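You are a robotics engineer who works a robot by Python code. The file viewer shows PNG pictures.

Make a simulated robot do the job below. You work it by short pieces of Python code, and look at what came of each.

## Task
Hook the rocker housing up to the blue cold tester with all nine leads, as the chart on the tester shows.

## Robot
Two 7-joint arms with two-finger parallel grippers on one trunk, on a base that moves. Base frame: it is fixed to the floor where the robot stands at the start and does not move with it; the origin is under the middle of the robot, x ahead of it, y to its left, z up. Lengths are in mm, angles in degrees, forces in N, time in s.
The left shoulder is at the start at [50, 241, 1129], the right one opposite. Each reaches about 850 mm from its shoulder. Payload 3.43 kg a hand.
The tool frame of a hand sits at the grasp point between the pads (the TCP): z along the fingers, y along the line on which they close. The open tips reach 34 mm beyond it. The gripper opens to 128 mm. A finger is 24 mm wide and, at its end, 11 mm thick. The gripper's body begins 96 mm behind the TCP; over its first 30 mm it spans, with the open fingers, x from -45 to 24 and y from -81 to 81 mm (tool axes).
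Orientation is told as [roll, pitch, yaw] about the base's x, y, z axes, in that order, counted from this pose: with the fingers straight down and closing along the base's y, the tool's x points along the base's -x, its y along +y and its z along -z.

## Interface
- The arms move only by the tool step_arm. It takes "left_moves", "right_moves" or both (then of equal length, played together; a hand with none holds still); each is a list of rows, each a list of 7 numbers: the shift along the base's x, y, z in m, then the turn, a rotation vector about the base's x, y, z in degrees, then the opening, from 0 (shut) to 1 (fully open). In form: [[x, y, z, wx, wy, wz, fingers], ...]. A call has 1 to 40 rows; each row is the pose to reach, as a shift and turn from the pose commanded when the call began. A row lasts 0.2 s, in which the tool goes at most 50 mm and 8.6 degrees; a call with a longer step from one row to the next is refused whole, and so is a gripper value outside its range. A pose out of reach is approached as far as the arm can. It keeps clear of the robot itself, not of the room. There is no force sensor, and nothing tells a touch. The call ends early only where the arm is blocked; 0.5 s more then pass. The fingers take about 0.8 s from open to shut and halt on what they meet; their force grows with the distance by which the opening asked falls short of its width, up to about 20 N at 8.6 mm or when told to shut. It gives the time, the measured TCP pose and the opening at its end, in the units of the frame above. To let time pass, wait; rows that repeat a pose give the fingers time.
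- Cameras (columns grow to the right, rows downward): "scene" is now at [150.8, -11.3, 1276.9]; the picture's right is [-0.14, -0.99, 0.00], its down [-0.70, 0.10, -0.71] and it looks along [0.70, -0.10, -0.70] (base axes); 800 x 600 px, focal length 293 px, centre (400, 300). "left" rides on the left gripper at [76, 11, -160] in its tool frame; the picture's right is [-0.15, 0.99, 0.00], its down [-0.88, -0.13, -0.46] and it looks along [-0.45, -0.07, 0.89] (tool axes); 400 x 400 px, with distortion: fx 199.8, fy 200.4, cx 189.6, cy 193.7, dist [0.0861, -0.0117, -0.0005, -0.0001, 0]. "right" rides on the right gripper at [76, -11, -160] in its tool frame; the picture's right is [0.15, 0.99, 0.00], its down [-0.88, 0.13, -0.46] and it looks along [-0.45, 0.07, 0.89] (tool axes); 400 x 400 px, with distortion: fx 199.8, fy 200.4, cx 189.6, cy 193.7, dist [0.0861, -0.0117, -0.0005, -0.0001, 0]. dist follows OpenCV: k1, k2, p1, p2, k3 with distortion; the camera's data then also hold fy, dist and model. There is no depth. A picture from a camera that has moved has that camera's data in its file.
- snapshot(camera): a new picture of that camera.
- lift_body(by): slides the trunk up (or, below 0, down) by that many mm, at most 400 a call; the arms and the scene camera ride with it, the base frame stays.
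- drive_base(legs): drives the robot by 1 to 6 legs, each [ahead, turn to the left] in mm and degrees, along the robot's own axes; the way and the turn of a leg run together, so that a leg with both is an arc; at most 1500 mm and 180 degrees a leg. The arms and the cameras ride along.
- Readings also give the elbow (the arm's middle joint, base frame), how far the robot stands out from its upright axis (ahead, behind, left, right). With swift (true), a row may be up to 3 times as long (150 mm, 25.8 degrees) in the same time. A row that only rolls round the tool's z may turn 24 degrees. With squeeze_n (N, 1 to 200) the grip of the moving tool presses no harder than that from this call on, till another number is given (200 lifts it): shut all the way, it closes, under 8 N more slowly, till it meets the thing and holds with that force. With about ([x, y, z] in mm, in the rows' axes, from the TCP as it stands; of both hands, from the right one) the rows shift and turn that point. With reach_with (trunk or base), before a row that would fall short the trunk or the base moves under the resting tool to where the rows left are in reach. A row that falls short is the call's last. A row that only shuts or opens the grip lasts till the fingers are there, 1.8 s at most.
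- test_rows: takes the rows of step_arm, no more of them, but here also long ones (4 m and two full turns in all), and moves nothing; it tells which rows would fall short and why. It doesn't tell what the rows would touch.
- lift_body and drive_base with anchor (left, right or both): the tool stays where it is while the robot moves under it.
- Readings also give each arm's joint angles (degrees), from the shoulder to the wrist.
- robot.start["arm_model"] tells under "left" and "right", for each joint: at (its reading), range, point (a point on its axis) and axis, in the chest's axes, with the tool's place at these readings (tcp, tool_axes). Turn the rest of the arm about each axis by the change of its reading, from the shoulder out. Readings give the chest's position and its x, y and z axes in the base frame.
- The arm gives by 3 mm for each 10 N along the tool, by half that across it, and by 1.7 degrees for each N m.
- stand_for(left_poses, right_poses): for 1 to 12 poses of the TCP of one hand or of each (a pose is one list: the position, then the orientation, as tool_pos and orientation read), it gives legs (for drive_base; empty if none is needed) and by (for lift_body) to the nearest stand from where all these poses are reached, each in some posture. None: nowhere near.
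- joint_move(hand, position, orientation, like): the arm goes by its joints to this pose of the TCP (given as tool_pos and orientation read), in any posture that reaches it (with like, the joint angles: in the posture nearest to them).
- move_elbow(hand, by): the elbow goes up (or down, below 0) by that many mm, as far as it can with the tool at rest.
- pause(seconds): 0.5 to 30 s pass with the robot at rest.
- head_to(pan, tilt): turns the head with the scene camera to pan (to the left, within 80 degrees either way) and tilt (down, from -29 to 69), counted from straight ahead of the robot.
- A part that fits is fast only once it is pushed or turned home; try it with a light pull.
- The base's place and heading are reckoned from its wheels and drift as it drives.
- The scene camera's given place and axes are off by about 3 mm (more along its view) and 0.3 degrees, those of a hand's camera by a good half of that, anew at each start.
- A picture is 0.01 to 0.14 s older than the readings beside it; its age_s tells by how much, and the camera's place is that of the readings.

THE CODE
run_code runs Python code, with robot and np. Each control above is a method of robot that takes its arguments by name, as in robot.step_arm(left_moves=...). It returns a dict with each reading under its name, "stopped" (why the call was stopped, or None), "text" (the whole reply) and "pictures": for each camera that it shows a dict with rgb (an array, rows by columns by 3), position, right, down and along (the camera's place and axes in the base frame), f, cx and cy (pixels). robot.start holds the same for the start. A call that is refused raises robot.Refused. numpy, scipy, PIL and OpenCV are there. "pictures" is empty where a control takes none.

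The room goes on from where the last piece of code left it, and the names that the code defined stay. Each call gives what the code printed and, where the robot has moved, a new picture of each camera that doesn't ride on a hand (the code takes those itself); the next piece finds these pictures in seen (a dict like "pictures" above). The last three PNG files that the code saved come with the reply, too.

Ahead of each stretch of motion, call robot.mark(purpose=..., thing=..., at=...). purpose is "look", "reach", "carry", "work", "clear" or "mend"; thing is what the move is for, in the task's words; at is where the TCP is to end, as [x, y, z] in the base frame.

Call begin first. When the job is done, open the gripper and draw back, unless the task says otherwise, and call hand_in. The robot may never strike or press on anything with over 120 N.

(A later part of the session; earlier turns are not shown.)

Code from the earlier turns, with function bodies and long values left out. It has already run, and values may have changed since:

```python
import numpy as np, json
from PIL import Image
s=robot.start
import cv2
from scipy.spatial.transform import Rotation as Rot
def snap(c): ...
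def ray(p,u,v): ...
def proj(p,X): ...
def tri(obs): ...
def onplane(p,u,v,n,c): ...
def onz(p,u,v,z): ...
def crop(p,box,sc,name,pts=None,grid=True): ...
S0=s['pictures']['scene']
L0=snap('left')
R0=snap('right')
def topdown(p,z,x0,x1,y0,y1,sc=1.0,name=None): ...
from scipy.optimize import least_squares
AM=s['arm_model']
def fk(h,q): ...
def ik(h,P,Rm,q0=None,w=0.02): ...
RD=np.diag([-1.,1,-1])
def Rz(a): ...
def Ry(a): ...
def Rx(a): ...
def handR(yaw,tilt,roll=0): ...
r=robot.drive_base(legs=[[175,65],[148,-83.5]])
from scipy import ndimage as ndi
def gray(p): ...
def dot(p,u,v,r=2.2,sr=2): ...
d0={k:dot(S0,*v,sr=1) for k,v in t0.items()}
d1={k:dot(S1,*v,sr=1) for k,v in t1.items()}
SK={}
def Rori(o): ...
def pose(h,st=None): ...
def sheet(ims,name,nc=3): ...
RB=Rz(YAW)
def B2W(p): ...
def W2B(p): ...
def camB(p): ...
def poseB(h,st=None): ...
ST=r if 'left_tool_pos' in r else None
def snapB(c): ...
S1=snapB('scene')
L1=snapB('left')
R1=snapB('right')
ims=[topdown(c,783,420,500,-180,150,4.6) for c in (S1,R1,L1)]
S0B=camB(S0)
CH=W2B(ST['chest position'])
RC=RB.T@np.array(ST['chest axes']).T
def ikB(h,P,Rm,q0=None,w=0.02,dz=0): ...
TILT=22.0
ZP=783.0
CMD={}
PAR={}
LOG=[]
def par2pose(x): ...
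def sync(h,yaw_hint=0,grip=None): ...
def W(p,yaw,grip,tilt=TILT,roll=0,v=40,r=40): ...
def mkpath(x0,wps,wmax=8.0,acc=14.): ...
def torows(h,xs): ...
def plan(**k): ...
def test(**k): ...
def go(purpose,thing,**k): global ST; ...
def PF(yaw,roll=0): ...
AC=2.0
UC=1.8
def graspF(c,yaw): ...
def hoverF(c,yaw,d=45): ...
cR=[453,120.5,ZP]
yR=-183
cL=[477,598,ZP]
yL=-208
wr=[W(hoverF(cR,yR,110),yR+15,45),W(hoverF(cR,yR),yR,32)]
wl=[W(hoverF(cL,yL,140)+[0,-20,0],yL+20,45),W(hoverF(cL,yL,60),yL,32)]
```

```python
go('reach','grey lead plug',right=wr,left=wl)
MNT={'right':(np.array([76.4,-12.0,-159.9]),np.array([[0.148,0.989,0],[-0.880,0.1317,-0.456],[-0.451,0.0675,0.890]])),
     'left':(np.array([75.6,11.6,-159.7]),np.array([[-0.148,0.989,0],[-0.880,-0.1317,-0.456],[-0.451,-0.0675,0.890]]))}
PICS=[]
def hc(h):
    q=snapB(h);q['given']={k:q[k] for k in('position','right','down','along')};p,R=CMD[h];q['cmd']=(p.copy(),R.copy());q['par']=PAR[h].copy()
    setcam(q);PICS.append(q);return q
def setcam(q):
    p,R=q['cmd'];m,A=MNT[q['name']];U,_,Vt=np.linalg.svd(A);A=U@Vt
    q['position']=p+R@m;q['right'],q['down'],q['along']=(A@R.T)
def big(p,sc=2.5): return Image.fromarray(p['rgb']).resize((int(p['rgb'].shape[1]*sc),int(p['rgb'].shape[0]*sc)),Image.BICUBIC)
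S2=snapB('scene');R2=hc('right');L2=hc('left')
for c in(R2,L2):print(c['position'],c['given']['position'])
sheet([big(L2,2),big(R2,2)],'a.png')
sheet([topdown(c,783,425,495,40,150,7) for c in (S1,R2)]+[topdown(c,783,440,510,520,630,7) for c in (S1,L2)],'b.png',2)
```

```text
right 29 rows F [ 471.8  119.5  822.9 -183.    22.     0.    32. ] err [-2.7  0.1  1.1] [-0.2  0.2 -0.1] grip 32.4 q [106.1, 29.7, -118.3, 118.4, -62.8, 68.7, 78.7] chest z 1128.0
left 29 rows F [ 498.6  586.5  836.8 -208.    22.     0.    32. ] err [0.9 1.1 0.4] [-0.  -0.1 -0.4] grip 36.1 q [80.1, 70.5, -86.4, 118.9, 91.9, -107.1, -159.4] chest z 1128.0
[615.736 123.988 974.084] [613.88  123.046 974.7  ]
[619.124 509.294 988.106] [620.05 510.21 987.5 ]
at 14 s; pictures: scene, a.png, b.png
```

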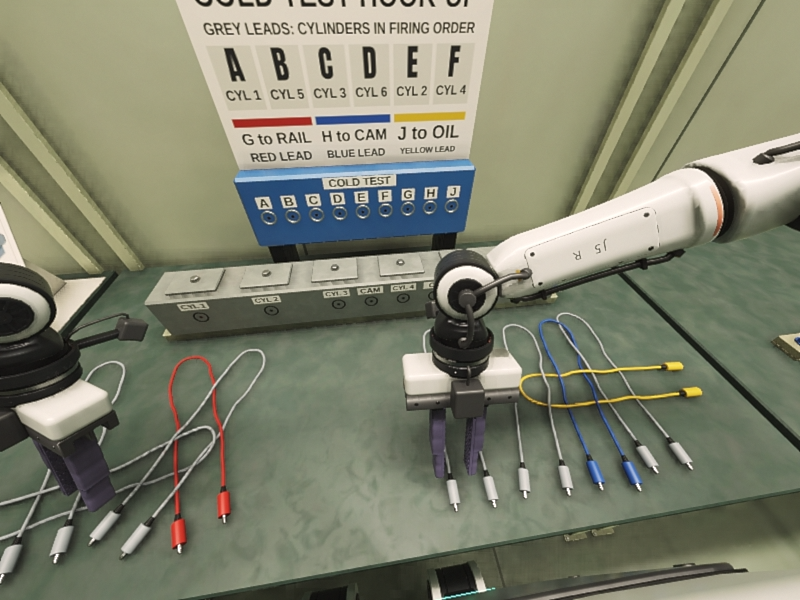

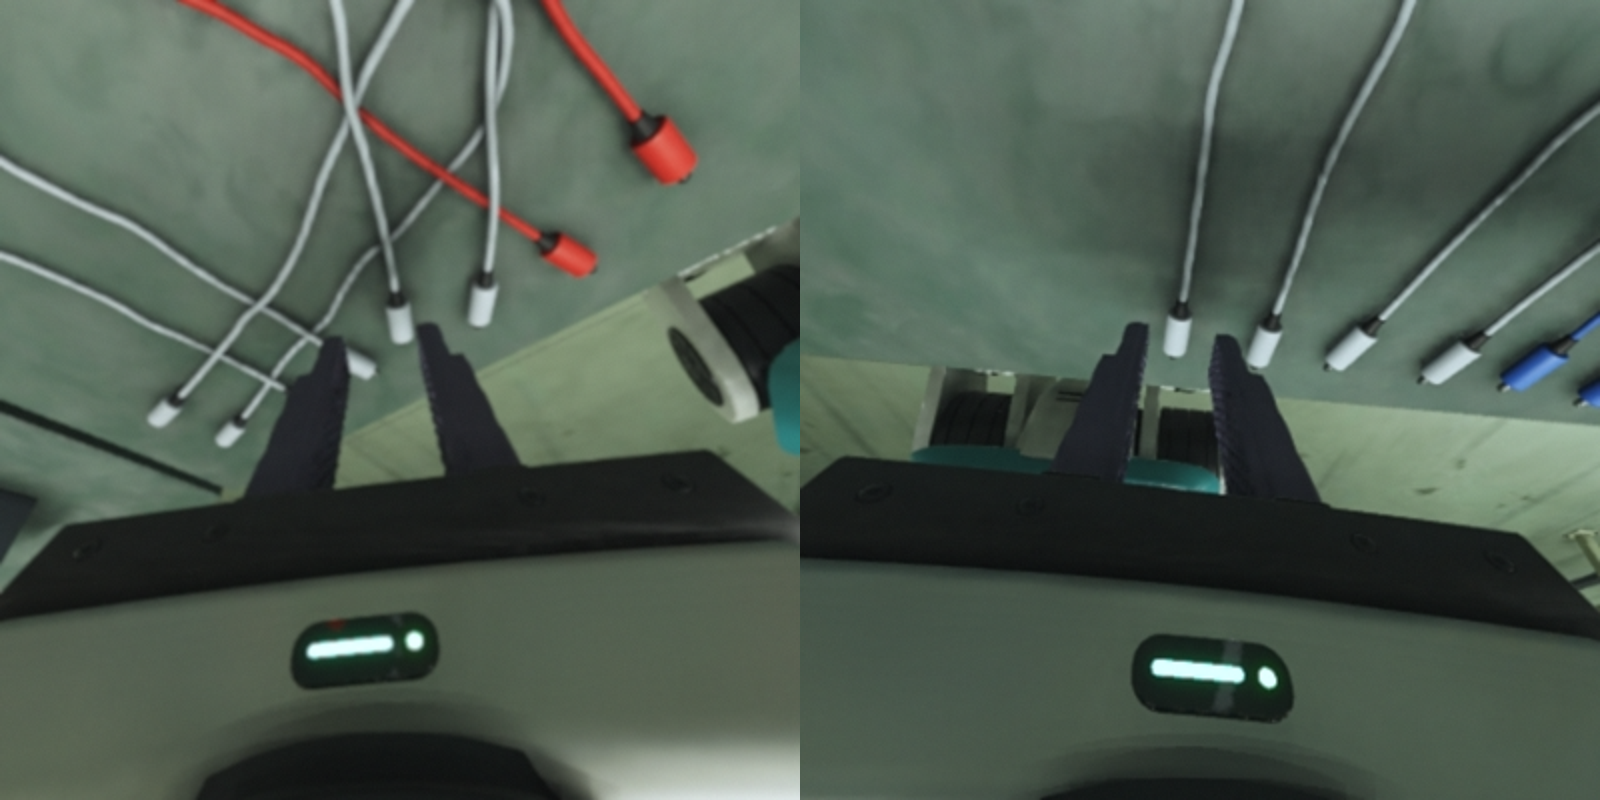

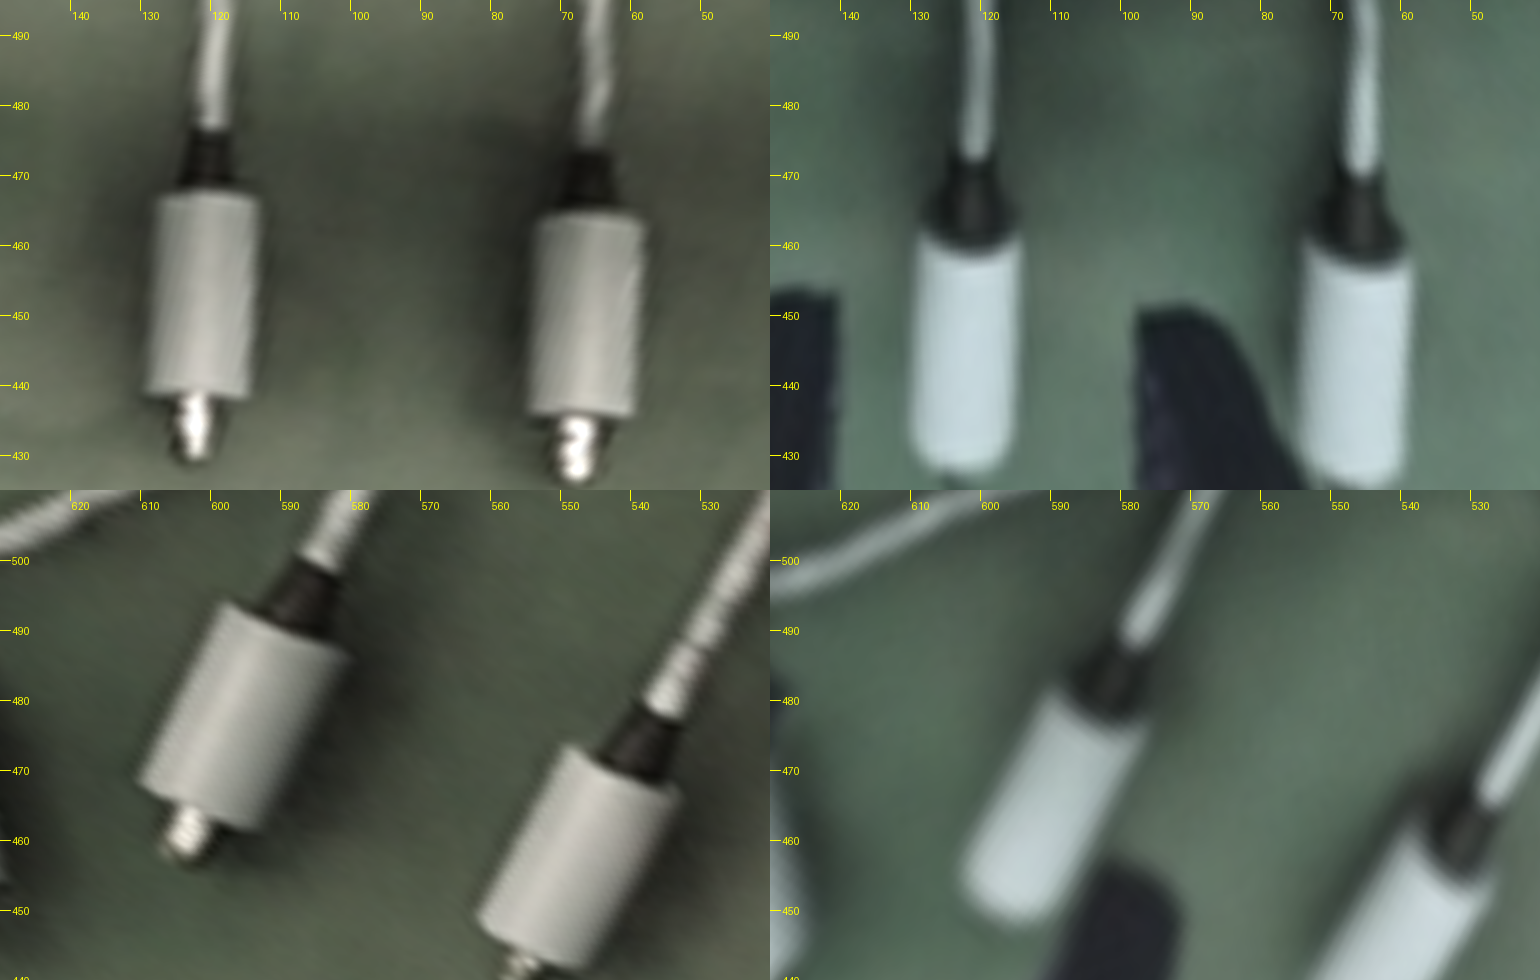

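```python
DIM=dict(r=7.0,L=29.,rp=3.1,Lp=10.,rb0=4.2,rb1=2.7,Lb=9.,rc=2.3)
def rays_grid(p,U,V):
    x=(U-p['cx'])/p['f'];y=(V-p['cy'])/p.get('fy',p['f'])
    if p.get('dist') is not None:
        k1,k2,p1,p2,k3=p['dist'];x0,y0=x.copy(),y.copy()
        for _ in range(6):
            r2=x*x+y*y;f=1+k1*r2+k2*r2*r2
            x=(x0-2*p1*x*y-p2*(r2+2*x*x))/f;y=(y0-p1*(r2+2*y*y)-2*p2*x*y)/f
    return np.stack([x,y,np.ones_like(x)],-1)
def camM(p): return np.stack([p['right'],p['down'],p['along']],1)
def frus(o,d,a0,a1,r0,r1):
    k=(r1-r0)/(a1-a0);ro=r0+k*(o[0]-a0)
    A=d[:,1]**2+d[:,2]**2-(k*d[:,0])**2;B=o[1]*d[:,1]+o[2]*d[:,2]-k*d[:,0]*ro;C=o[1]**2+o[2]**2-ro**2
    D=B*B-A*C;t=(-B-np.sqrt(np.maximum(D,0)))/A;a=o[0]+t*d[:,0]
    ts=np.where((D>0)&(a>=a0)&(a<=a1)&(t>0),t,np.inf)
    tc=np.full(len(d),np.inf)
    for aa,rr in((a0,r0),(a1,r1)):
        with np.errstate(all='ignore'): t=(aa-o[0])/d[:,0]
        ok=((o[1]+t*d[:,1])**2+(o[2]+t*d[:,2])**2<=rr*rr)&(t>0);tc=np.where(ok&(t<tc),t,tc)
    return ts,tc
def axR(yaw,pitch): return Rz(yaw)@Ry(-pitch)
def render(o,d,D):
    L=D['L']/2
    bs,bc=frus(o,d,-L,L,D['r'],D['r']);p1=np.minimum(*frus(o,d,L,L+D['Lp']-2,D['rp'],D['rp']));p2=np.minimum(*frus(o,d,L+D['Lp']-2,L+D['Lp'],D['rp'],D['rp']*.5))
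    bo=np.minimum(*frus(o,d,-L-D['Lb'],-L,D['rb1'],D['rb0']));ca=np.minimum(*frus(o,d,-L-D['Lb']-14,-L-D['Lb'],D['rc'],D['rc']))
    T=np.stack([np.full(len(d),1e8),bs,bc,np.minimum(p1,p2),bo,ca]);lab=T.argmin(0);t=T.min(0)
    t=np.where(lab>0,t,0);ny=o[1]+t*d[:,1];nz=o[2]+t*d[:,2];nn=np.hypot(ny,nz)+1e-9
    return lab,ny/nn,nz/nn
class View:
    def __init__(s,p,c,R,ss=4,pad=3.5,mask=None,sig=None):
        s.p=p;s.ss=ss;s.sig=sig or (0.55 if p['name']=='scene' else 0.8)
        pts=np.array([c+R@[a,r*np.cos(w),r*np.sin(w)] for a,r in((-30,3),(-14.5,7),(14.5,7),(25,3)) for w in np.arange(0,6.28,.5)])
        uv=proj(p,pts);H,Wd=p['rgb'].shape[:2]
        s.u0,s.v0=np.maximum(np.floor(uv.min(0)-pad-2).astype(int),0);u1,v1=np.minimum(np.ceil(uv.max(0)+pad+3).astype(int),[Wd,H])
        s.h,s.w=v1-s.v0,u1-s.u0;m=np.zeros((s.h,s.w),np.uint8);cv2.fillConvexPoly(m,cv2.convexHull(np.round(uv-[s.u0,s.v0]).astype(np.int32)),1)
        s.m=ndi.distance_transform_edt(m==0)<=pad
        if mask is not None: s.m&=~mask[s.v0:v1,s.u0:u1]
        V,U=np.mgrid[0:s.h*ss,0:s.w*ss];s.dc=rays_grid(p,s.u0+(U+.5)/ss-.5,s.v0+(V+.5)/ss-.5).reshape(-1,3)
        s.x=(U/ss/s.w-.5).astype(np.float32);s.y=(V/ss/s.h-.5).astype(np.float32)
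        s.img=p['rgb'][s.v0:v1,s.u0:u1].astype(float);s.box=(s.u0,s.v0,u1,v1)
    def res(s,c,R,D=None,p=None,show=False):
        p=p or s.p;D=D or DIM
        lab,ny,nz=render(R.T@(p['position']-c),s.dc@(R.T@camM(p)).T,D);sh=s.x.shape
        lab,ny,nz=lab.reshape(sh),ny.reshape(sh),nz.reshape(sh);b=lab==0;B=lab==1;Pn=lab==3
        F=np.stack([b,b*s.x,b*s.y,b*s.x*s.x,b*s.y*s.y,b*s.x*s.y,B,B*ny,B*nz,lab==2,Pn,Pn*nz**2,lab==4,lab==5],-1).astype(np.float32)
        F=F.reshape(s.h,s.ss,s.w,s.ss,-1).mean((1,3));F=ndi.gaussian_filter(F,(s.sig,s.sig,0),mode='nearest')
        A=F[s.m].astype(float);y=s.img[s.m];co=np.linalg.solve(A.T@A+1e-3*np.eye(A.shape[1]),A.T@y)
        if show: return np.clip(np.hstack([s.img,(F@co)*s.m[...,None]]),0,255).astype(np.uint8)
        return (A@co-y).ravel()/np.sqrt(3)
def gn(f,x,st,it=12):
    x=np.array(x,float);st=np.array(st,float);r=f(x);lam=1e-3
    for _ in range(it):
        J=np.stack([(f(x+st*e)-f(x-st*e))/2 for e in np.eye(len(x))],1);Hh=J.T@J;g=J.T@r;done=True
        dx=-np.linalg.solve(Hh+lam*np.diag(np.diag(Hh))+1e-6*np.eye(len(x)),g)*st
        best=None
        for k in(2.,1.,.4):
            rn=f(x+k*dx)
            if rn@rn<r@r and(best is None or rn@rn<best[1]@best[1]): best=(x+k*dx,rn)
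        if best is None: break
        x,r=best
    return x,np.sqrt(np.mean(r*r))
def fingermask(p,thr=62):
    a=p['rgb'].astype(float);m=(a.max(2)<thr+15)&(a[...,2]>=a[...,1]+1)
    return ndi.binary_dilation(ndi.binary_opening(m,iterations=2),iterations=2)
def fit1(p,c,yaw,z=None,D=None,mask=None,show=None):
    z=c[2] if z is None else z;x=np.r_[c[:2],yaw]
    for k in range(2):
        v=View(p,np.r_[x[:2],z],axR(x[2],0),mask=mask,pad=5 if k==0 else 3)
        x,e=gn(lambda x:v.res(np.r_[x[:2],z],axR(x[2],0),D),x,[.6,.6,2])
    if show is not None: show.append(Image.fromarray(v.res(np.r_[x[:2],z],axR(x[2],0),D,show=True)).resize((v.w*10,v.h*5),Image.NEAREST))
    return np.r_[x[:2],z],x[2],e
import time;t_=time.time();ims=[]
mR=fingermask(R2);mL=fingermask(L2);OB={}
for nm,c0,yaw,views in [('R1l',[453,121],-183,[(S2,0,0),(R1,0,0),(L1,0,0),(R2,-3.5,0)]),('R1r',[450,66],-182,[(S2,0,0),(R1,0,0),(L1,0,0),(R2,-3,0)]),('L2l',[478,597],-208,[(S1,0,0),(L1,-1,0),(L2,-9,-6)]),('redr',[482,447],-167,[(S2,0,0),(L1,-1,0),(R1,0,2),(L2,-5,1)])]:
    obs=[]
    for p,dn,dt in views:
        c,y,e=fit1(p,np.r_[c0[0]+dn,c0[1]+dt,ZP],yaw,mask=mR if p is R2 else mL if p is L2 else None,show=ims)
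        print(nm,p['name'],c,round(y,1),round(e,1));obs.append((p,*proj(p,c)))
    OB[nm]=obs;print('  tri',tri(obs))
sheet(ims,'a.png',4);print(time.time()-t_)
```

```text
R1l scene [451.908 121.297 783.   ] -183.5 6.7
R1l right [451.396 119.527 783.   ] -182.7 4.7
R1l left [451.535 120.219 783.   ] -182.6 4.1
R1l right [449.524 122.096 783.   ] -183.2 4.0
  tri (array([451.424, 121.063, 784.644]), [array([0.4, 0.1]), array([0.8, 0.2]), array([-0.1, -0.1]), array([ 0.9, -0.2])])
R1r scene [449.23   66.797 783.   ] -183.7 7.2
R1r right [448.988  64.792 783.   ] -183.1 5.2
R1r left [448.711  66.214 783.   ] -184.8 5.1
R1r right [447.458  66.621 783.   ] -182.9 5.4
  tri (array([448.805,  66.346, 783.802]), [array([0.5, 0.1]), array([0.8, 0.1]), array([-0.2,  0.1]), array([ 0.5, -0.3])])
L2l scene [478.441 596.187 783.   ] -208.0 8.0
L2l left [475.961 590.116 783.   ] -205.5 3.9
L2l left [468.134 588.517 783.   ] -207.0 4.4
  tri (array([475.769, 585.36 , 794.729]), [array([ 1.5, -0.4]), array([0., 0.]), array([-0.5,  1. ])])
redr scene [480.543 445.511 783.   ] -165.5 9.7
redr left [479.283 440.496 783.   ] -161.8 3.6
redr right [479.493 444.086 783.   ] -165.7 5.1
redr left [473.414 437.811 783.   ] -162.2 5.0
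  tri (array([478.687, 440.31 , 789.865]), [array([ 1.4, -0.1]), array([ 0.2, -0.3]), array([0.8, 0.2]), array([-0.2, -0.3])])
13.204496622085571
at 14 s; pictures: none, as the robot has not moved
```

```python
ims=[]
def zg(t): return 783+0.016*(t-60)
for nm,c0,yaw,views in [('R2l',[452,13],-193,[S2,R1,L1,R2]),('R2r',[447,-50],-192,[S2,R1,R2]),('bl',[447,-98],-186,[S2,R1,R2]),('br',[440,-152],-185,[S2,R1]),('R3l',[457,-193],-180,[S2,R1]),('redl',[455,489],-163,[S2,L1,R1,L2]),('L2r',[457,539],-208,[S2,L1,L2]),('L1r',[466,632],-170,[S1,L1]),('L1l',[452,684],-170,[S1,L1])]:
    obs=[]
    for p in views:
        c,y,e=fit1(p,np.r_[c0,zg(c0[1])],yaw,mask=mR if p is R2 else mL if p is L2 else None,show=ims)
        print(nm,p['name'],c,round(y,1),round(e,1));obs.append((p,*proj(p,c)))
    OB[nm]=obs;print('  tri',tri(obs))
sheet(ims,'a.png',5)
```

```text
R2l scene [452.631  12.333 782.248] -196.3 9.4
R2l right [452.774  12.274 782.248] -199.5 5.2
R2l left [452.715  13.604 782.248] -200.9 5.4
R2l right [450.416  12.675 782.248] -198.3 6.9
  tri (array([452.412,  13.272, 783.495]), [array([-0.3,  0. ]), array([ 0.4, -0.1]), array([-0.8, -0.1]), array([ 0.4, -0.5])])
R2r scene [448.139 -50.893 781.24 ] -192.8 9.1
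R2r right [448.323 -50.75  781.24 ] -197.0 5.5
R2r right [445.188 -50.901 781.24 ] -196.5 6.9
  tri (array([447.702, -49.304, 783.94 ]), [array([-0.1, -0. ]), array([ 0.3, -0.2]), array([ 0.8, -0. ])])
bl scene [449.417 -97.916 780.472] -190.2 7.8
bl right [449.664 -99.617 780.472] -191.3 5.7
bl right [446.809 -98.721 780.472] -185.6 7.0
  tri (array([448.992, -97.276, 782.576]), [array([ 0.4, -0. ]), array([ 0.8, -0.1]), array([ 1.1, -0.1])])
br scene [ 441.073 -152.026  779.608] -189.4 8.9
br right [ 440.757 -153.414  779.608] -189.4 6.0
  tri (array([ 441.481, -155.628,  775.107]), [array([0.3, 0.2]), array([0.2, 0.3])])
R3l scene [ 459.113 -194.045  778.952] -178.3 7.7
R3l right [ 459.257 -193.218  778.952] -183.2 6.1
  tri (array([ 458.762, -191.514,  781.811]), [array([-0.2, -0.1]), array([-0.1, -0.1])])
redl scene [453.921 490.066 789.864] -155.1 8.8
redl left [453.615 488.404 789.864] -155.4 4.1
redl right [452.266 487.567 789.864] -159.0 5.3
redl left [452.772 488.212 789.864] -155.8 4.0
  tri (array([453.206, 488.466, 790.255]), [array([0.9, 0.4]), array([ 0.1, -0.3]), array([0.3, 0.6]), array([-0.2,  0. ])])
L2r scene [455.957 542.595 790.664] -209.0 7.8
L2r left [456.15  540.105 790.664] -210.7 3.1
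L2r left [454.512 538.988 790.664] -205.2 11.0
  tri (array([455.985, 539.444, 793.359]), [array([ 1.3, -0.7]), array([ 0.1, -0.2]), array([-0.4,  0.8])])
L1r scene [464.781 633.55  792.152] -164.4 10.1
L1r left [464.578 632.934 792.152] -167.4 5.5
  tri (array([464.548, 632.335, 793.493]), [array([ 0.1, -0.1]), array([ 0.1, -0. ])])
L1l scene [452.668 685.179 792.984] -164.1 10.8
L1l left [452.933 684.366 792.984] -168.1 5.2
  tri (array([452.73 , 684.072, 793.874]), [array([ 0.4, -0.3]), array([ 0.2, -0.2])])
at 14 s; pictures: none, as the robot has not moved
```

```python
def gam(p,g=0.55):
    q=dict(p);q['rgb']=(255*(p['rgb']/255.)**g).astype(np.uint8);return q
def tipsT(g,w=11.5): return np.array([[x,y*g/2,34] for y in(-1,1) for x in(w,-w)])
def projT(h,X):
    m,A=MNT[h];U,_,Vt=np.linalg.svd(A);A=U@Vt
    return proj(dict(L1,position=m,right=A[0],down=A[1],along=A[2]),X)
ims=[]
for h,c,g in(('left',L1,128.2),('right',R1,128.3),('left',L2,32.),('right',R2,32.)):
    uv=projT(h,tipsT(g));print(h,uv)
    for k in(0,2):
        m=uv[k:k+2].mean(0).round().astype(int);ims.append(crop(gam(c),(m[0]-16,m[1]-20,m[0]+16,m[1]+20),12,None,uv[k:k+2]))
sheet(ims,'a.png',4)
ims=[]
for h,c,g,(p,R) in(('left',S1,128.2,poseB('left',S1['st'])),('right',S1,128.3,poseB('right',S1['st'])),('left',S2,32.,CMD['left']),('right',S2,32.,CMD['right'])):
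    uv=proj(c,p+tipsT(g)@R.T);print(h,uv)
    for k in(0,2):
        m=uv[k:k+2].mean(0).round().astype(int);ims.append(crop(gam(c),(m[0]-16,m[1]-20,m[0]+16,m[1]+20),12,None,uv[k:k+2]))
sheet(ims,'b.png',4)
```

```text
left [[125.701 172.176]
 [132.076 192.107]
 [252.359 153.88 ]
 [252.375 175.631]]
right [[127.253 154.671]
 [127.212 176.319]
 [253.627 172.895]
 [247.268 192.735]]
left [[172.042 165.73 ]
 [176.114 186.151]
 [203.394 161.206]
 [205.914 182.071]]
right [[176.12  161.964]
 [173.591 182.733]
 [207.379 166.467]
 [203.308 186.795]]
left [[251.681 346.288]
 [256.877 326.719]
 [ 94.363 363.579]
 [109.423 341.988]]
right [[559.533 384.199]
 [547.599 363.68 ]
 [427.11  401.924]
 [422.25  379.471]]
left [[ 95.045 482.477]
 [ 72.275 498.901]
 [111.885 492.326]
 [ 89.565 509.667]]
right [[440.807 461.425]
 [444.265 476.556]
 [462.904 459.436]
 [467.518 474.39 ]]
at 14 s; pictures: a.png, b.png
```

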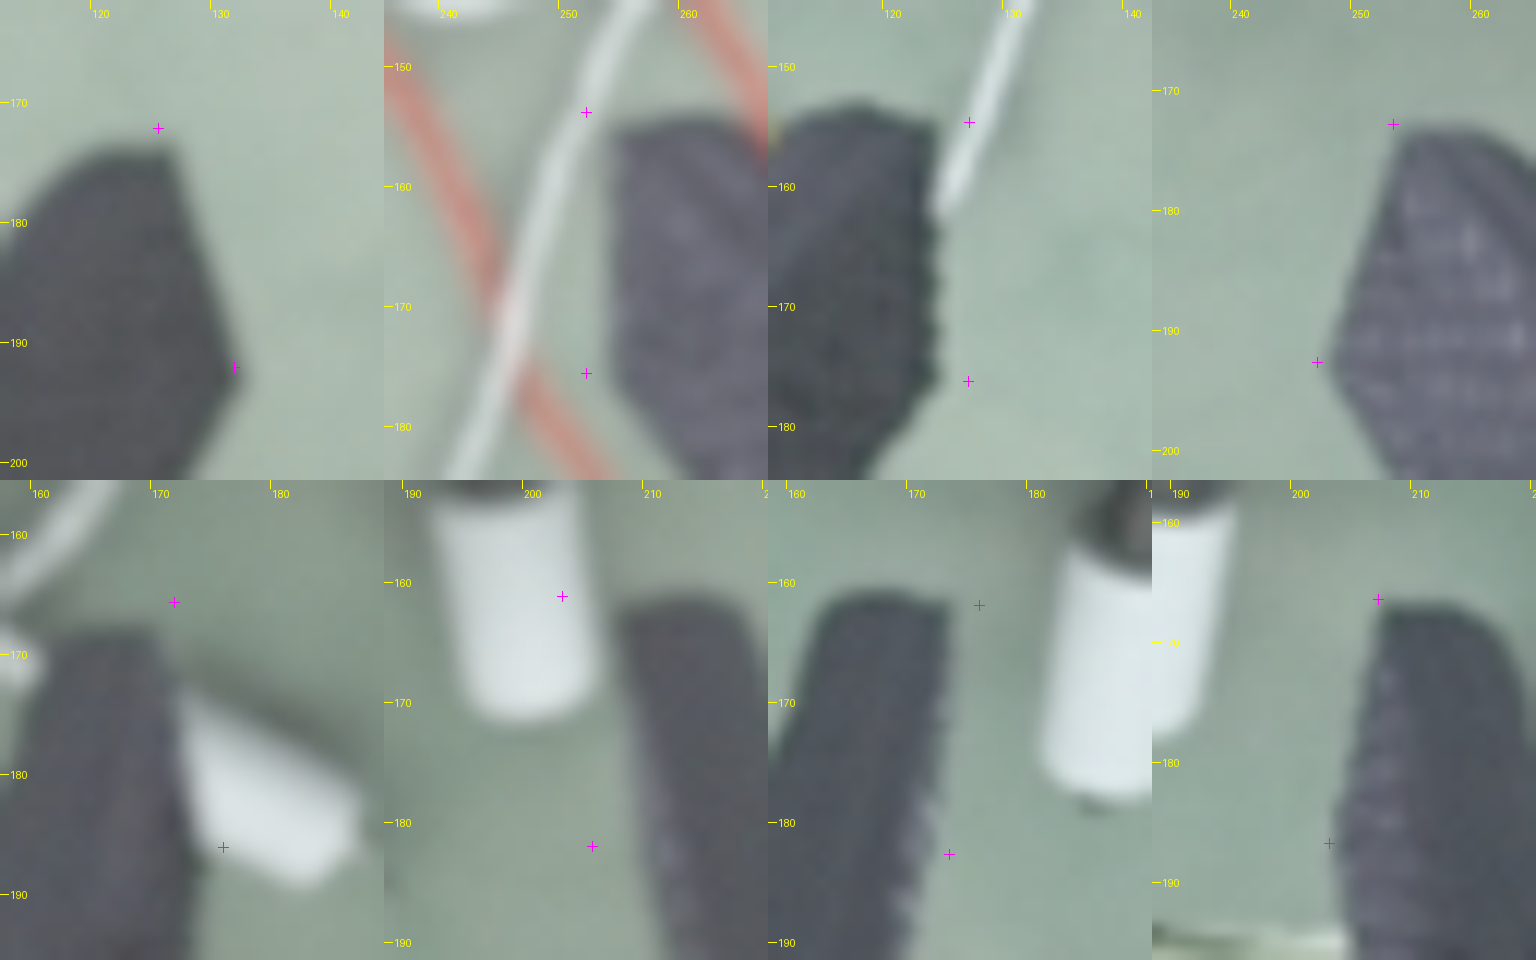

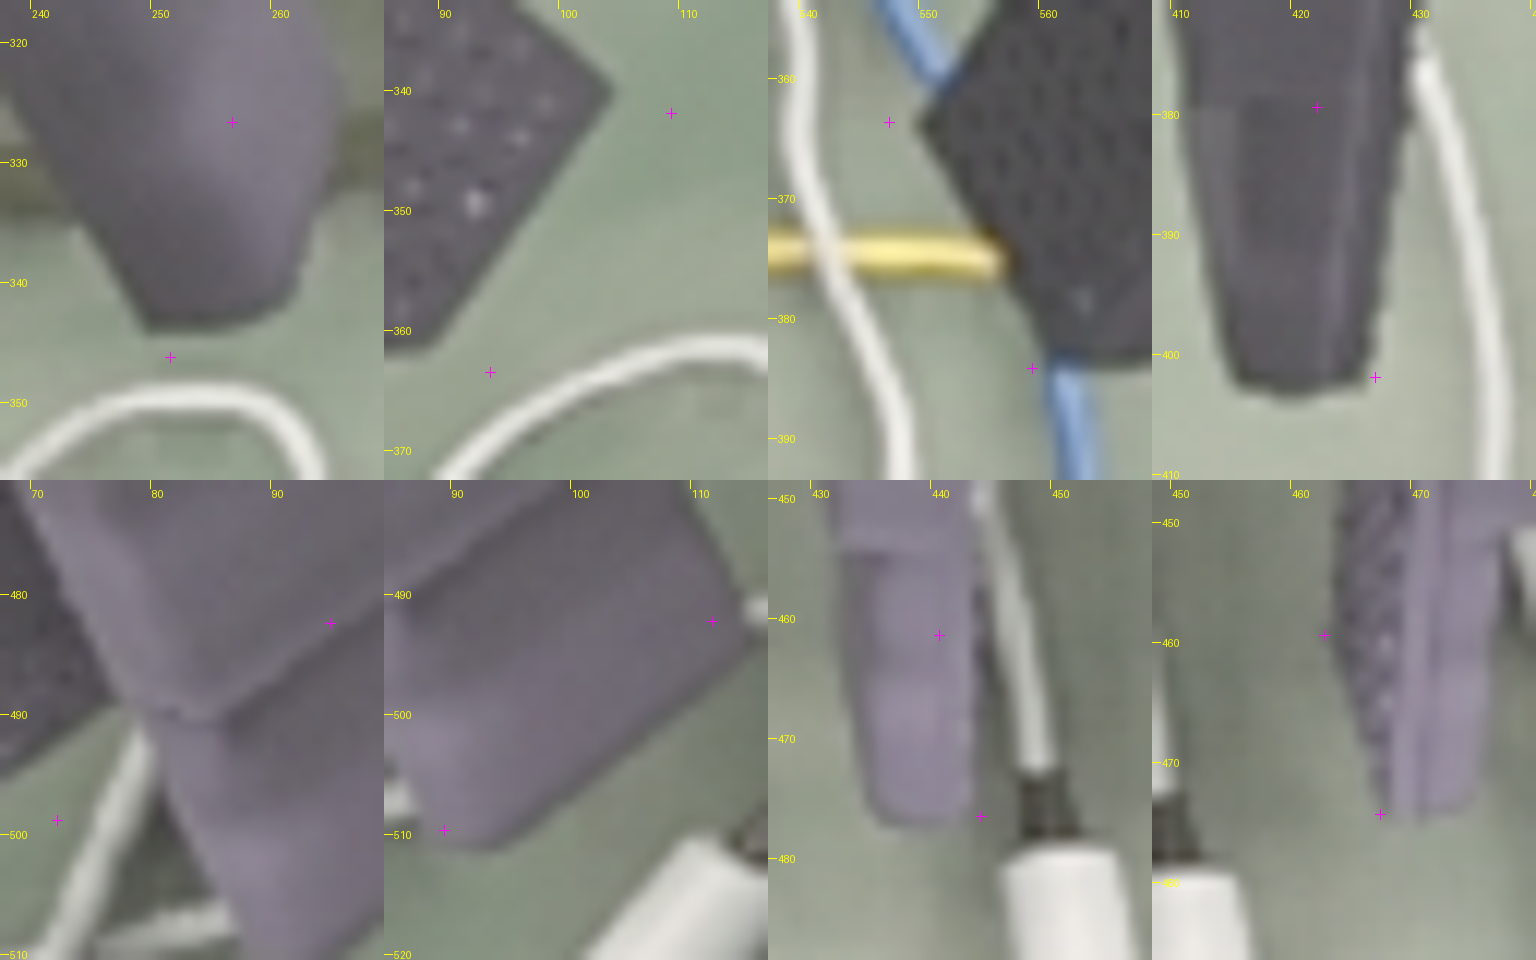

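```python
FT={'left':np.array([(127.0,173.8),(133.0,193.3),(254.3,155.0),(254.3,176.2)]),'right':np.array([(124.7,154.6),(124.9,176.0),(254.6,173.3),(248.2,192.9)])}
FS={'left':{0:(249.7,344.3),2:(89.3,361.7),3:(104.8,340.2)},'right':{0:(561.,384.),1:(549.6,363.8),2:(426.3,403.0)}}
FS2={'right':{1:(443.5,476.8),2:(463.3,461.),3:(468.,474.8)}}
MNT0={k:(v[0].copy(),v[1].copy()) for k,v in MNT.items()}
def adj(p,x):
    q=dict(p);M=camM(p);Rn=M@Rot.from_rotvec(np.radians(x[3:6])).as_matrix()
    q['position']=p['position']+M@x[:3];q['right'],q['down'],q['along']=Rn.T;return q
def handcam(h,p,R,x):
    m,A=MNT0[h];U,_,Vt=np.linalg.svd(A);A=U@Vt;M=R@A.T
    return adj(dict(L1,position=p+R@m,right=M[:,0],down=M[:,1],along=M[:,2]),x)
def padj(pr,x): return pr[0]+x[:3],Rot.from_rotvec(np.radians(x[3:6])).as_matrix()@pr[1]
def measpose(q,st):
    h=q['name'];p,R=poseB(h,st);g=q.get('given',q);return p+0.5*(g['position']-(p+R@MNT0[h][0])),R
HP={'L1':measpose(L1,S1['st']),'R1':measpose(R1,S1['st'])}
for k,q in(('L2',L2),('R2',R2)):
    p,R=measpose(q,q['st']);HP[k]=(0.7*p+0.3*q['cmd'][0],Rot.from_matrix([R,q['cmd'][1]]).mean().as_matrix())
names={id(L1):'L1',id(R1):'R1',id(L2):'L2',id(R2):'R2',id(S1):'S1',id(S2):'S2'}
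pk=list(OB);sk=list(d1)
def BA(slope=True):
    sl={};n=0
    for k,m in [('S',6),('left',6),('right',6),('L1',6),('R1',6),('L2',6),('R2',6),('S1',6),('S2',6),('S0',6),('pl',3),('g',2),('pp',2*len(pk)),('sk',8)]: sl[k]=slice(n,n+m);n+=m
    x0=np.zeros(n);x0[sl['pp']]=np.array([tri(OB[k])[0][:2] for k in pk]).ravel();x0[sl['sk']]=[893,212,995,44.5,791,212,850,66.5];x0[sl['pl']]=[784,0,0]
    idx=dict(A=4,B=3,C=2,D=1,E=0,F=-1,G=-2,H=-3,J=-4,c1=5,c2=3,c3=1,cam=0,c4=-1)
    def f(x,det=False):
        cam={};r=[];pr=[]
        for k in HP:
            h='left' if k[0]=='L' else 'right';cam[k]=handcam(h,*padj(HP[k],x[sl[k]]),x[sl[h]]);pr+=list(x[sl[k]]/[.6,.6,.6,.1,.1,.1])
        for k,q in(('S1',S1),('S2',S2)): cam[k]=adj(adj(q,x[sl[k]]),x[sl['S']]);pr+=list(x[sl[k]]/[.7,.7,.7,.08,.08,.08])
        q=adj(S0B,x[sl['S']]);o=x[sl['S0']];Rr=Rz(o[5]);q=dict(q,position=Rr@q['position']+o[:3],right=Rr@q['right'],down=Rr@q['down'],along=Rr@q['along']);cam['S0']=q;pr+=list(o/[5,5,.7,.1,.1,.6])
        pr+=list(x[sl['S']]/[2,2,4,.25,.25,.25])
        for h in('left','right'): pr+=list(x[sl[h]]/[1.2,1.2,2.2,.15,.15,.15])
        z0,a,b=x[sl['pl']];pr+=[a/(20 if slope else .01),b/(20 if slope else .01)];dg,dw=x[sl['g']];pr+=[dg/3,dw/1]
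        d={}
        for k,P in zip(pk,x[sl['pp']].reshape(-1,2)):
            for p,u,v in OB[k]:
                nm=names[id(p)];d[k,nm]=(proj(cam[nm],[*P,z0+a*(P[1]-100)/1000+b*(P[0]-450)/1000])-[u,v])/(1.5 if (k,nm)==('L2r','L2') else .35)
        s_=x[sl['sk']]
        for k in sk:
            o=s_[:4] if len(k)==1 else s_[4:];t=o[1]+idx[k]*o[3];X=[o[0],t,o[2]+a*(t-212)/1000]
            d[k,'S1']=(proj(cam['S1'],X)-d1[k])/.2;d[k,'S0']=(proj(cam['S0'],X)-d0[k])/.2
        for h,k in(('left','L1'),('right','R1')):
            T=tipsT(128.2+dg,11.5+dw);d[h,'tips']=((proj(handcam(h,np.zeros(3),np.eye(3),x[sl[h]]),T)-FT[h])/.3).ravel()
            p,R=padj(HP[k],x[sl[k]]);uv=proj(cam['S1'],p+T@R.T);d[h,'S1tips']=np.concatenate([(uv[i]-v)/.5 for i,v in FS[h].items()])
        p,R=padj(HP['R2'],x[sl['R2']]);uv=proj(cam['S2'],p+tipsT(32+dg,11.5+dw)@R.T);d['S2tips']=np.concatenate([(uv[i]-v)/.8 for i,v in FS2['right'].items()])
        if det: return d
        return np.r_[np.concatenate(list(d.values())),pr]
    res=least_squares(f,x0,loss='soft_l1',f_scale=2);x=res.x;sd=np.sqrt(np.diag(np.linalg.inv(res.jac.T@res.jac)))
    print('cost',res.cost)
    for k in sl:
        if k!='pp': print(k,np.round(x[sl[k]],2),np.round(sd[sl[k]],2))
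    print({k:np.round(v,1) for k,v in f(x,True).items() if np.abs(v).max()>2})
    return {k:x[v] for k,v in sl.items()}
X1=BA(True);X2=BA(False)
```

```text
cost 32.21187515494552
S [ 1.48  0.79  2.77 -0.18 -0.07 -0.03] [0.87 0.91 0.88 0.11 0.09 0.09]
left [-1.09 -0.62 -2.18  0.07 -0.11  0.12] [0.45 0.43 0.63 0.11 0.1  0.08]
right [ 0.36 -0.31  2.3  -0.01  0.08  0.14] [0.43 0.45 0.69 0.12 0.1  0.08]
L1 [ 0.44  0.1   0.06 -0.04 -0.   -0.02] [0.52 0.48 0.5  0.09 0.09 0.08]
R1 [-0.57 -0.07 -0.48  0.01  0.   -0.04] [0.52 0.49 0.52 0.09 0.09 0.08]
L2 [ 0.02  0.11  0.29 -0.02  0.   -0.03] [0.53 0.54 0.57 0.1  0.1  0.1 ]
R2 [ 0.1  -0.01  0.2  -0.05  0.    0.02] [0.48 0.48 0.53 0.1  0.1  0.09]
S1 [-0.15 -0.03 -0.2  -0.02 -0.01  0.01] [0.6  0.57 0.55 0.06 0.07 0.06]
S2 [ 0.33  0.09  0.25  0.    0.   -0.01] [0.63 0.57 0.61 0.07 0.07 0.06]
S0 [-0.16  0.2  -0.05  0.   -0.    0.06] [4.16 3.69 0.61 0.1  0.1  0.16]
pl [786.89   1.2   11.32] [ 0.69  1.64 15.89]
g [ 1.96 -0.18] [0.39 0.11]
sk [891.4  212.43 991.54  44.39 790.18 212.58 845.24  66.64] [10.24  0.72  5.53  0.85  8.23  0.65  8.2   1.26]
{('L2l', 'S1'): array([2.7, 1. ])}
cost 32.80515777106321
S [ 1.3   0.73  2.78 -0.19 -0.05 -0.08] [0.83 0.91 0.88 0.11 0.09 0.07]
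left [-1.05 -0.63 -2.18  0.07 -0.12  0.1 ] [0.46 0.43 0.64 0.11 0.1  0.08]
right [ 0.37 -0.29  2.32 -0.01  0.08  0.14] [0.43 0.45 0.69 0.11 0.1  0.08]
L1 [ 0.34  0.13  0.03 -0.05 -0.   -0.01] [0.49 0.48 0.49 0.09 0.09 0.08]
R1 [-0.5  -0.07 -0.5  -0.01  0.01 -0.03] [0.5  0.49 0.53 0.08 0.09 0.08]
L2 [ 0.09  0.12  0.16 -0.02 -0.   -0.03] [0.53 0.54 0.54 0.1  0.1  0.1 ]
R2 [ 0.07 -0.06  0.38 -0.07  0.01  0.01] [0.48 0.47 0.51 0.1  0.1  0.09]
S1 [-0.17 -0.04 -0.24 -0.03 -0.01  0.01] [0.6  0.57 0.55 0.06 0.07 0.06]
S2 [ 0.33  0.11  0.3   0.   -0.   -0.01] [0.63 0.57 0.61 0.07 0.07 0.06]
S0 [ 0.01 -0.01 -0.04  0.   -0.    0.07] [4.14 3.67 0.61 0.1  0.1  0.16]
pl [787.13   0.     0.  ] [0.66 0.01 0.01]
g [ 1.95 -0.18] [0.39 0.11]
sk [891.16 212.61 991.56  44.38 790.01 212.6  845.3   66.64] [10.22  0.67  5.53  0.85  8.22  0.65  8.2   1.26]
{('L2l', 'S1'): array([2.6, 1.1])}
at 14 s; pictures: none, as the robot has not moved
```

```python
XC=X2;ZP=787.1;ZT=780.
def applycal():
    for h in MNT:
        q=handcam(h,np.zeros(3),np.eye(3),XC[h]);MNT[h]=(q['position'],camM(q).T)
applycal()
KP={'left':0.5,'right':0.5}
def setbelief(h,p,R):
    CMD[h]=(p,R);x=PAR[h]
    a=least_squares(lambda a:Rot.from_matrix(handR(*a)@R.T).as_rotvec(),x[3:6]).x
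    PAR[h]=np.r_[p+34*R[:,2],a,x[6]]
setbelief('right',*padj(HP['R2'],XC['R2']));setbelief('left',*padj(HP['L2'],XC['L2']))
def sc():
    q=snapB('scene');return adj(q,XC['S'])
for q,h in((R2,'right'),(L2,'left')): q['cmd']=CMD[h];setcam(q)
S2c=adj(adj(S2,XC['S2']),XC['S']);S1c=adj(adj(S1,XC['S1']),XC['S'])
def go(purpose,thing,upd=True,squeeze=None,**k):
    global ST
    xs=plan(**k);h0=next(iter(xs));n=len(xs[h0]);start={h:PAR[h].copy() for h in xs}
    robot.mark(purpose=purpose,thing=thing,at=[round(float(a),1) for a in B2W(par2pose(xs[h0][-1])[0])])
    nc=int(np.ceil(n/40));ok=True
    for idx in np.array_split(np.arange(n),nc):
        kw={h+'_moves':torows(h,x[idx]) for h,x in xs.items()}
        if squeeze: kw['squeeze_n']=squeeze
        r=robot.step_arm(**kw);ST={a:b for a,b in r.items() if a!='pictures'}
        for h,x in xs.items(): CMD[h]=par2pose(x[idx[-1]]);PAR[h]=x[idx[-1]].copy()
        if r['stopped']: print('STOPPED',r['text']);ok=False;break
    for h in xs:
        p,R=poseB(h);q=snapB(h);e1=p-CMD[h][0];e2=q['position']-R@MNT0[h][0]-CMD[h][0];e=(e1+e2)/2
        er=np.degrees(Rot.from_matrix(R@CMD[h][1].T).as_rotvec());LOG.append((h,PAR[h].copy(),e1,e2,er,ST))
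        print(h,n,'rows F',np.round(PAR[h],1),'err',np.round(e1,1),np.round(e2,1),np.round(er,1),'grip',ST[h+'_grip_width'],'q',np.round(ST[h+'_joint angles']),'cz',ST['chest position'][2])
        dist=np.linalg.norm((PAR[h]-start[h])*[1,1,1,4,4,4,0]);KP[h]+=min(0.9,0.006*dist+0.05)**2
        if upd and ok:
            K=KP[h]/(KP[h]+0.35);KP[h]*=1-K
            setbelief(h,CMD[h][0]+K*e,Rot.from_rotvec(np.radians(er)*K*.8).as_matrix()@CMD[h][1])
    return ok
# plug size from two views of two plugs
ims=[]
for c0,y0 in(([451,121,ZP],-183),([449,66,ZP],-183)):
    cs=[fit1(p,np.array(c0),y0,mask=m) for p,m in((S2c,None),(R2,mR))];print(cs)
    vs=[View(p,c,axR(y,0),mask=m,ss=5) for p,m,(c,y,e) in zip((S2c,R2),(None,mR),cs)]
    def f(x):
        D=dict(DIM,r=x[6],L=x[7],Lb=x[8],rb0=x[9],rb1=x[10],rc=x[11],Lp=x[12],rp=x[13])
        return np.r_[vs[0].res(np.r_[x[:2],ZP],axR(x[2],0),D)*.6,vs[1].res(np.r_[x[3:5],ZP],axR(x[5],0),D)]
    x,e=gn(f,np.r_[cs[0][0][:2],cs[0][1],cs[1][0][:2],cs[1][1],7,29,9,4.2,2.7,2.3,10,3.1],[.5,.5,2,.4,.4,2,.3,.6,.6,.4,.4,.3,.8,.5]);print(x,e)
    D=dict(DIM,r=x[6],L=x[7],Lb=x[8],rb0=x[9],rb1=x[10],rc=x[11],Lp=x[12],rp=x[13])
    for v,xx in zip(vs,(x[:3],x[3:6])): ims.append(Image.fromarray(v.res(np.r_[xx[:2],ZP],axR(xx[2],0),D,show=True)).resize((v.w*14,v.h*7),Image.BICUBIC))
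sheet(ims,'a.png',4);print(PAR)
```

```text
[(array([450.327, 120.969, 787.1  ]), np.float64(-183.36467327431208), np.float64(7.344081688284706)), (array([450.211, 120.748, 787.1  ]), np.float64(-183.27169796867324), np.float64(3.3658869280243024))]
[ 450.205  121.067 -183.192  450.388  120.806 -183.393    7.273   28.629    9.09     5.865    3.127    1.714    7.76     2.847] 3.0416057685359177
[(array([447.848,  67.267, 787.1  ]), np.float64(-183.4997780104195), np.float64(7.8402331713188325)), (array([447.955,  66.616, 787.1  ]), np.float64(-183.10275009906985), np.float64(5.158256661215927))]
[ 447.681   67.35  -183.39   448.208   66.9   -183.377    7.47    28.519    8.833    5.174    2.605    1.592    8.425    2.985] 4.076502400667294
{'left': array([ 499.623,  587.584,  836.844, -208.23 ,   21.941,    0.015,   32.   ]), 'right': array([ 470.09 ,  119.049,  824.087, -183.053,   22.102,    0.165,   32.   ])}
at 14 s; pictures: a.png
```

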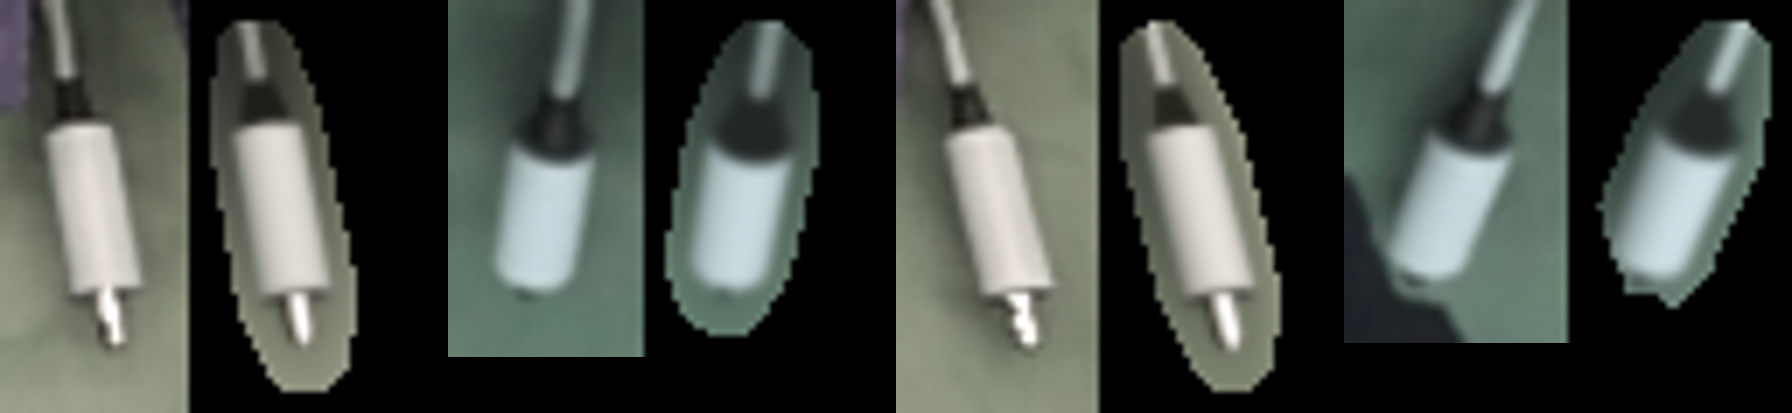

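```python
DIM.update(r=7.2,L=28.4,Lp=10.,rp=3.,rb0=4.8,rb1=2.8,rc=1.7);UC=2.1
def grab(h,c,yaw,thing,op=30,hy=None):
    hy=yaw if hy is None else hy
    F=graspF(c,hy);xs=mkpath(PAR[h],[W(F-14*handR(hy,TILT)[:,2],hy,op,v=20,r=8),W(F,hy,op,v=8)])
    z=xs[-1].copy();z[6]=0
    return go('reach',thing,**{h:np.vstack([xs,xs[-1],z])})
grab('right',[450.3,120.8,ZP],-183.3,'grey lead plug')
R3=hc('right');S3=sc()
sheet([crop(gam(R3,.8),(150,130,230,210),9,None),crop(gam(S3,.8),(420,450,490,520),10,None)],'a.png')
```

```text
right 6 rows F [ 452.3  120.7  785.  -183.3   22.     0.     0. ] err [ 0.8  0.9 -0.3] [ 1.8 -0.7 -0.7] [-0.  -0.3  0.2] grip 13.5 q [ 103.   28. -123.  120.  -69.   62.   82.] cz 1127.4
at 15 s; pictures: scene, a.png
```

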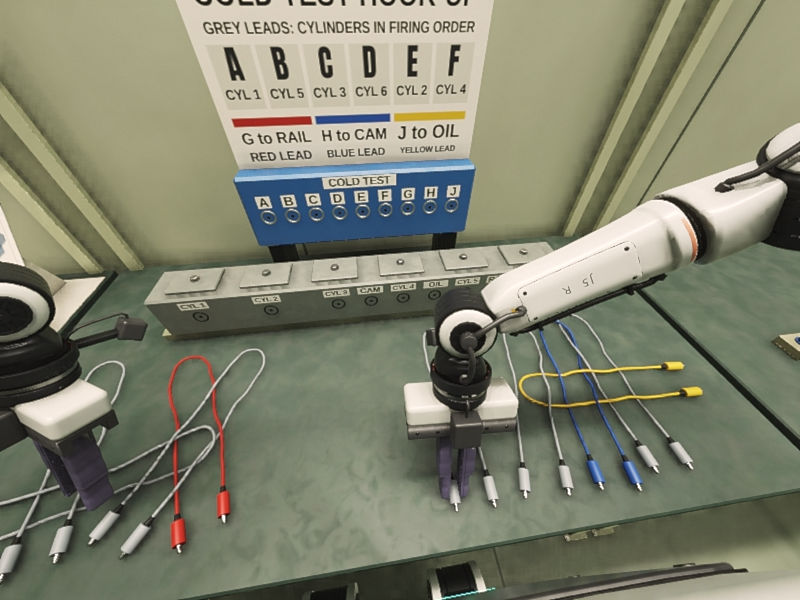

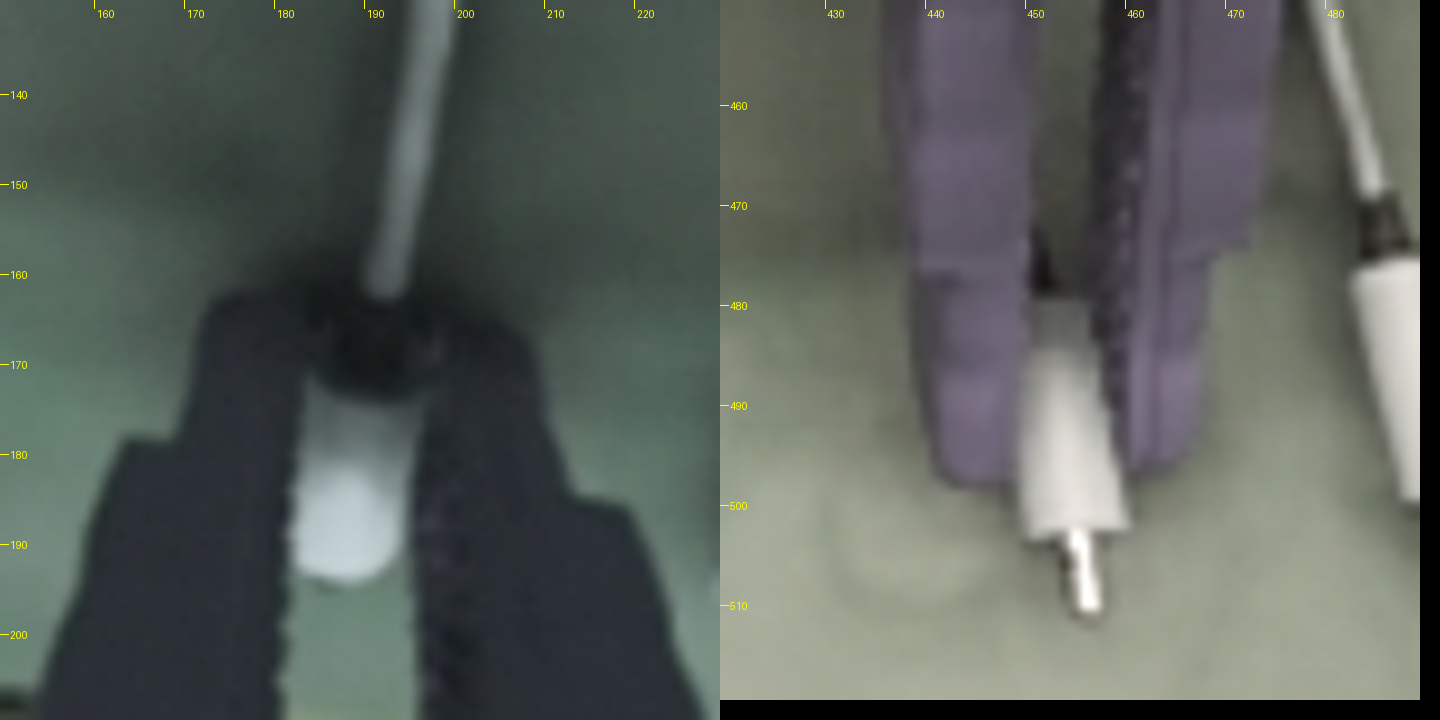

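```python
SO={k:np.array([790.,212.6+i*66.6,845.3]) for k,i in dict(c1=5,c2=3,c3=1,cam=0,c4=-1,oil=-2,c5=-3,rail=-4,c6=-5).items()}
SO.update({k:np.array([891.2,212.6+(4-i)*44.4,991.6]) for i,k in enumerate('ABCDEFGHJ')})
TIP=np.array([26.2,0,2.1])
def insF(k,d,tip=None,roll=0,yaw=0): return SO[k]-PF(yaw,roll)@((TIP if tip is None else tip)+[d,0,0])
def carry_wps(h,k,d=25,roll=0,zc=None,via=None):
    x=PAR[h];p=x[:3];y=x[3];E=insF(k,d,roll=roll);zc=zc or max(E[2]+35,885)
    a=p+[4,0,45];pre=E+[-60,0,12]
    mid=np.r_[(a[:2]+pre[:2])/2,zc] if via is None else np.array(via,float)
    return [W(a,y,0,v=25,r=25),W(mid,y*.5,0,roll=roll*.5,r=120),W(pre,0,0,roll=roll,r=35),W(E,0,0,roll=roll,v=20)]
w=carry_wps('right','c4',28);test(right=w)
go('carry','grey lead plug to CYL 4',right=w)
R4=hc('right');S4=sc()
sheet([crop(gam(R4,.8),(0,70,400,270),4,None)],'a.png')
sheet([crop(gam(R4,.8),(150,140,230,230),9,None,proj(R4,SO['c4'])),crop(gam(S4,.8),(370,270,450,360),9,None)],'b.png')
```

```text
28 rows: every row is in reach
right 28 rows F [735.8 146.  843.2   0.   22.    0.    0. ] err [-0.9 -0.6 -0.7] [ 0.1 -0.2 -1. ] [-0.  -0.  -0.1] grip 13.4 q [ 104.   23. -114.  102. -104.   66.  -96.] cz 1129.6
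at 21 s; pictures: scene, a.png, b.png
```

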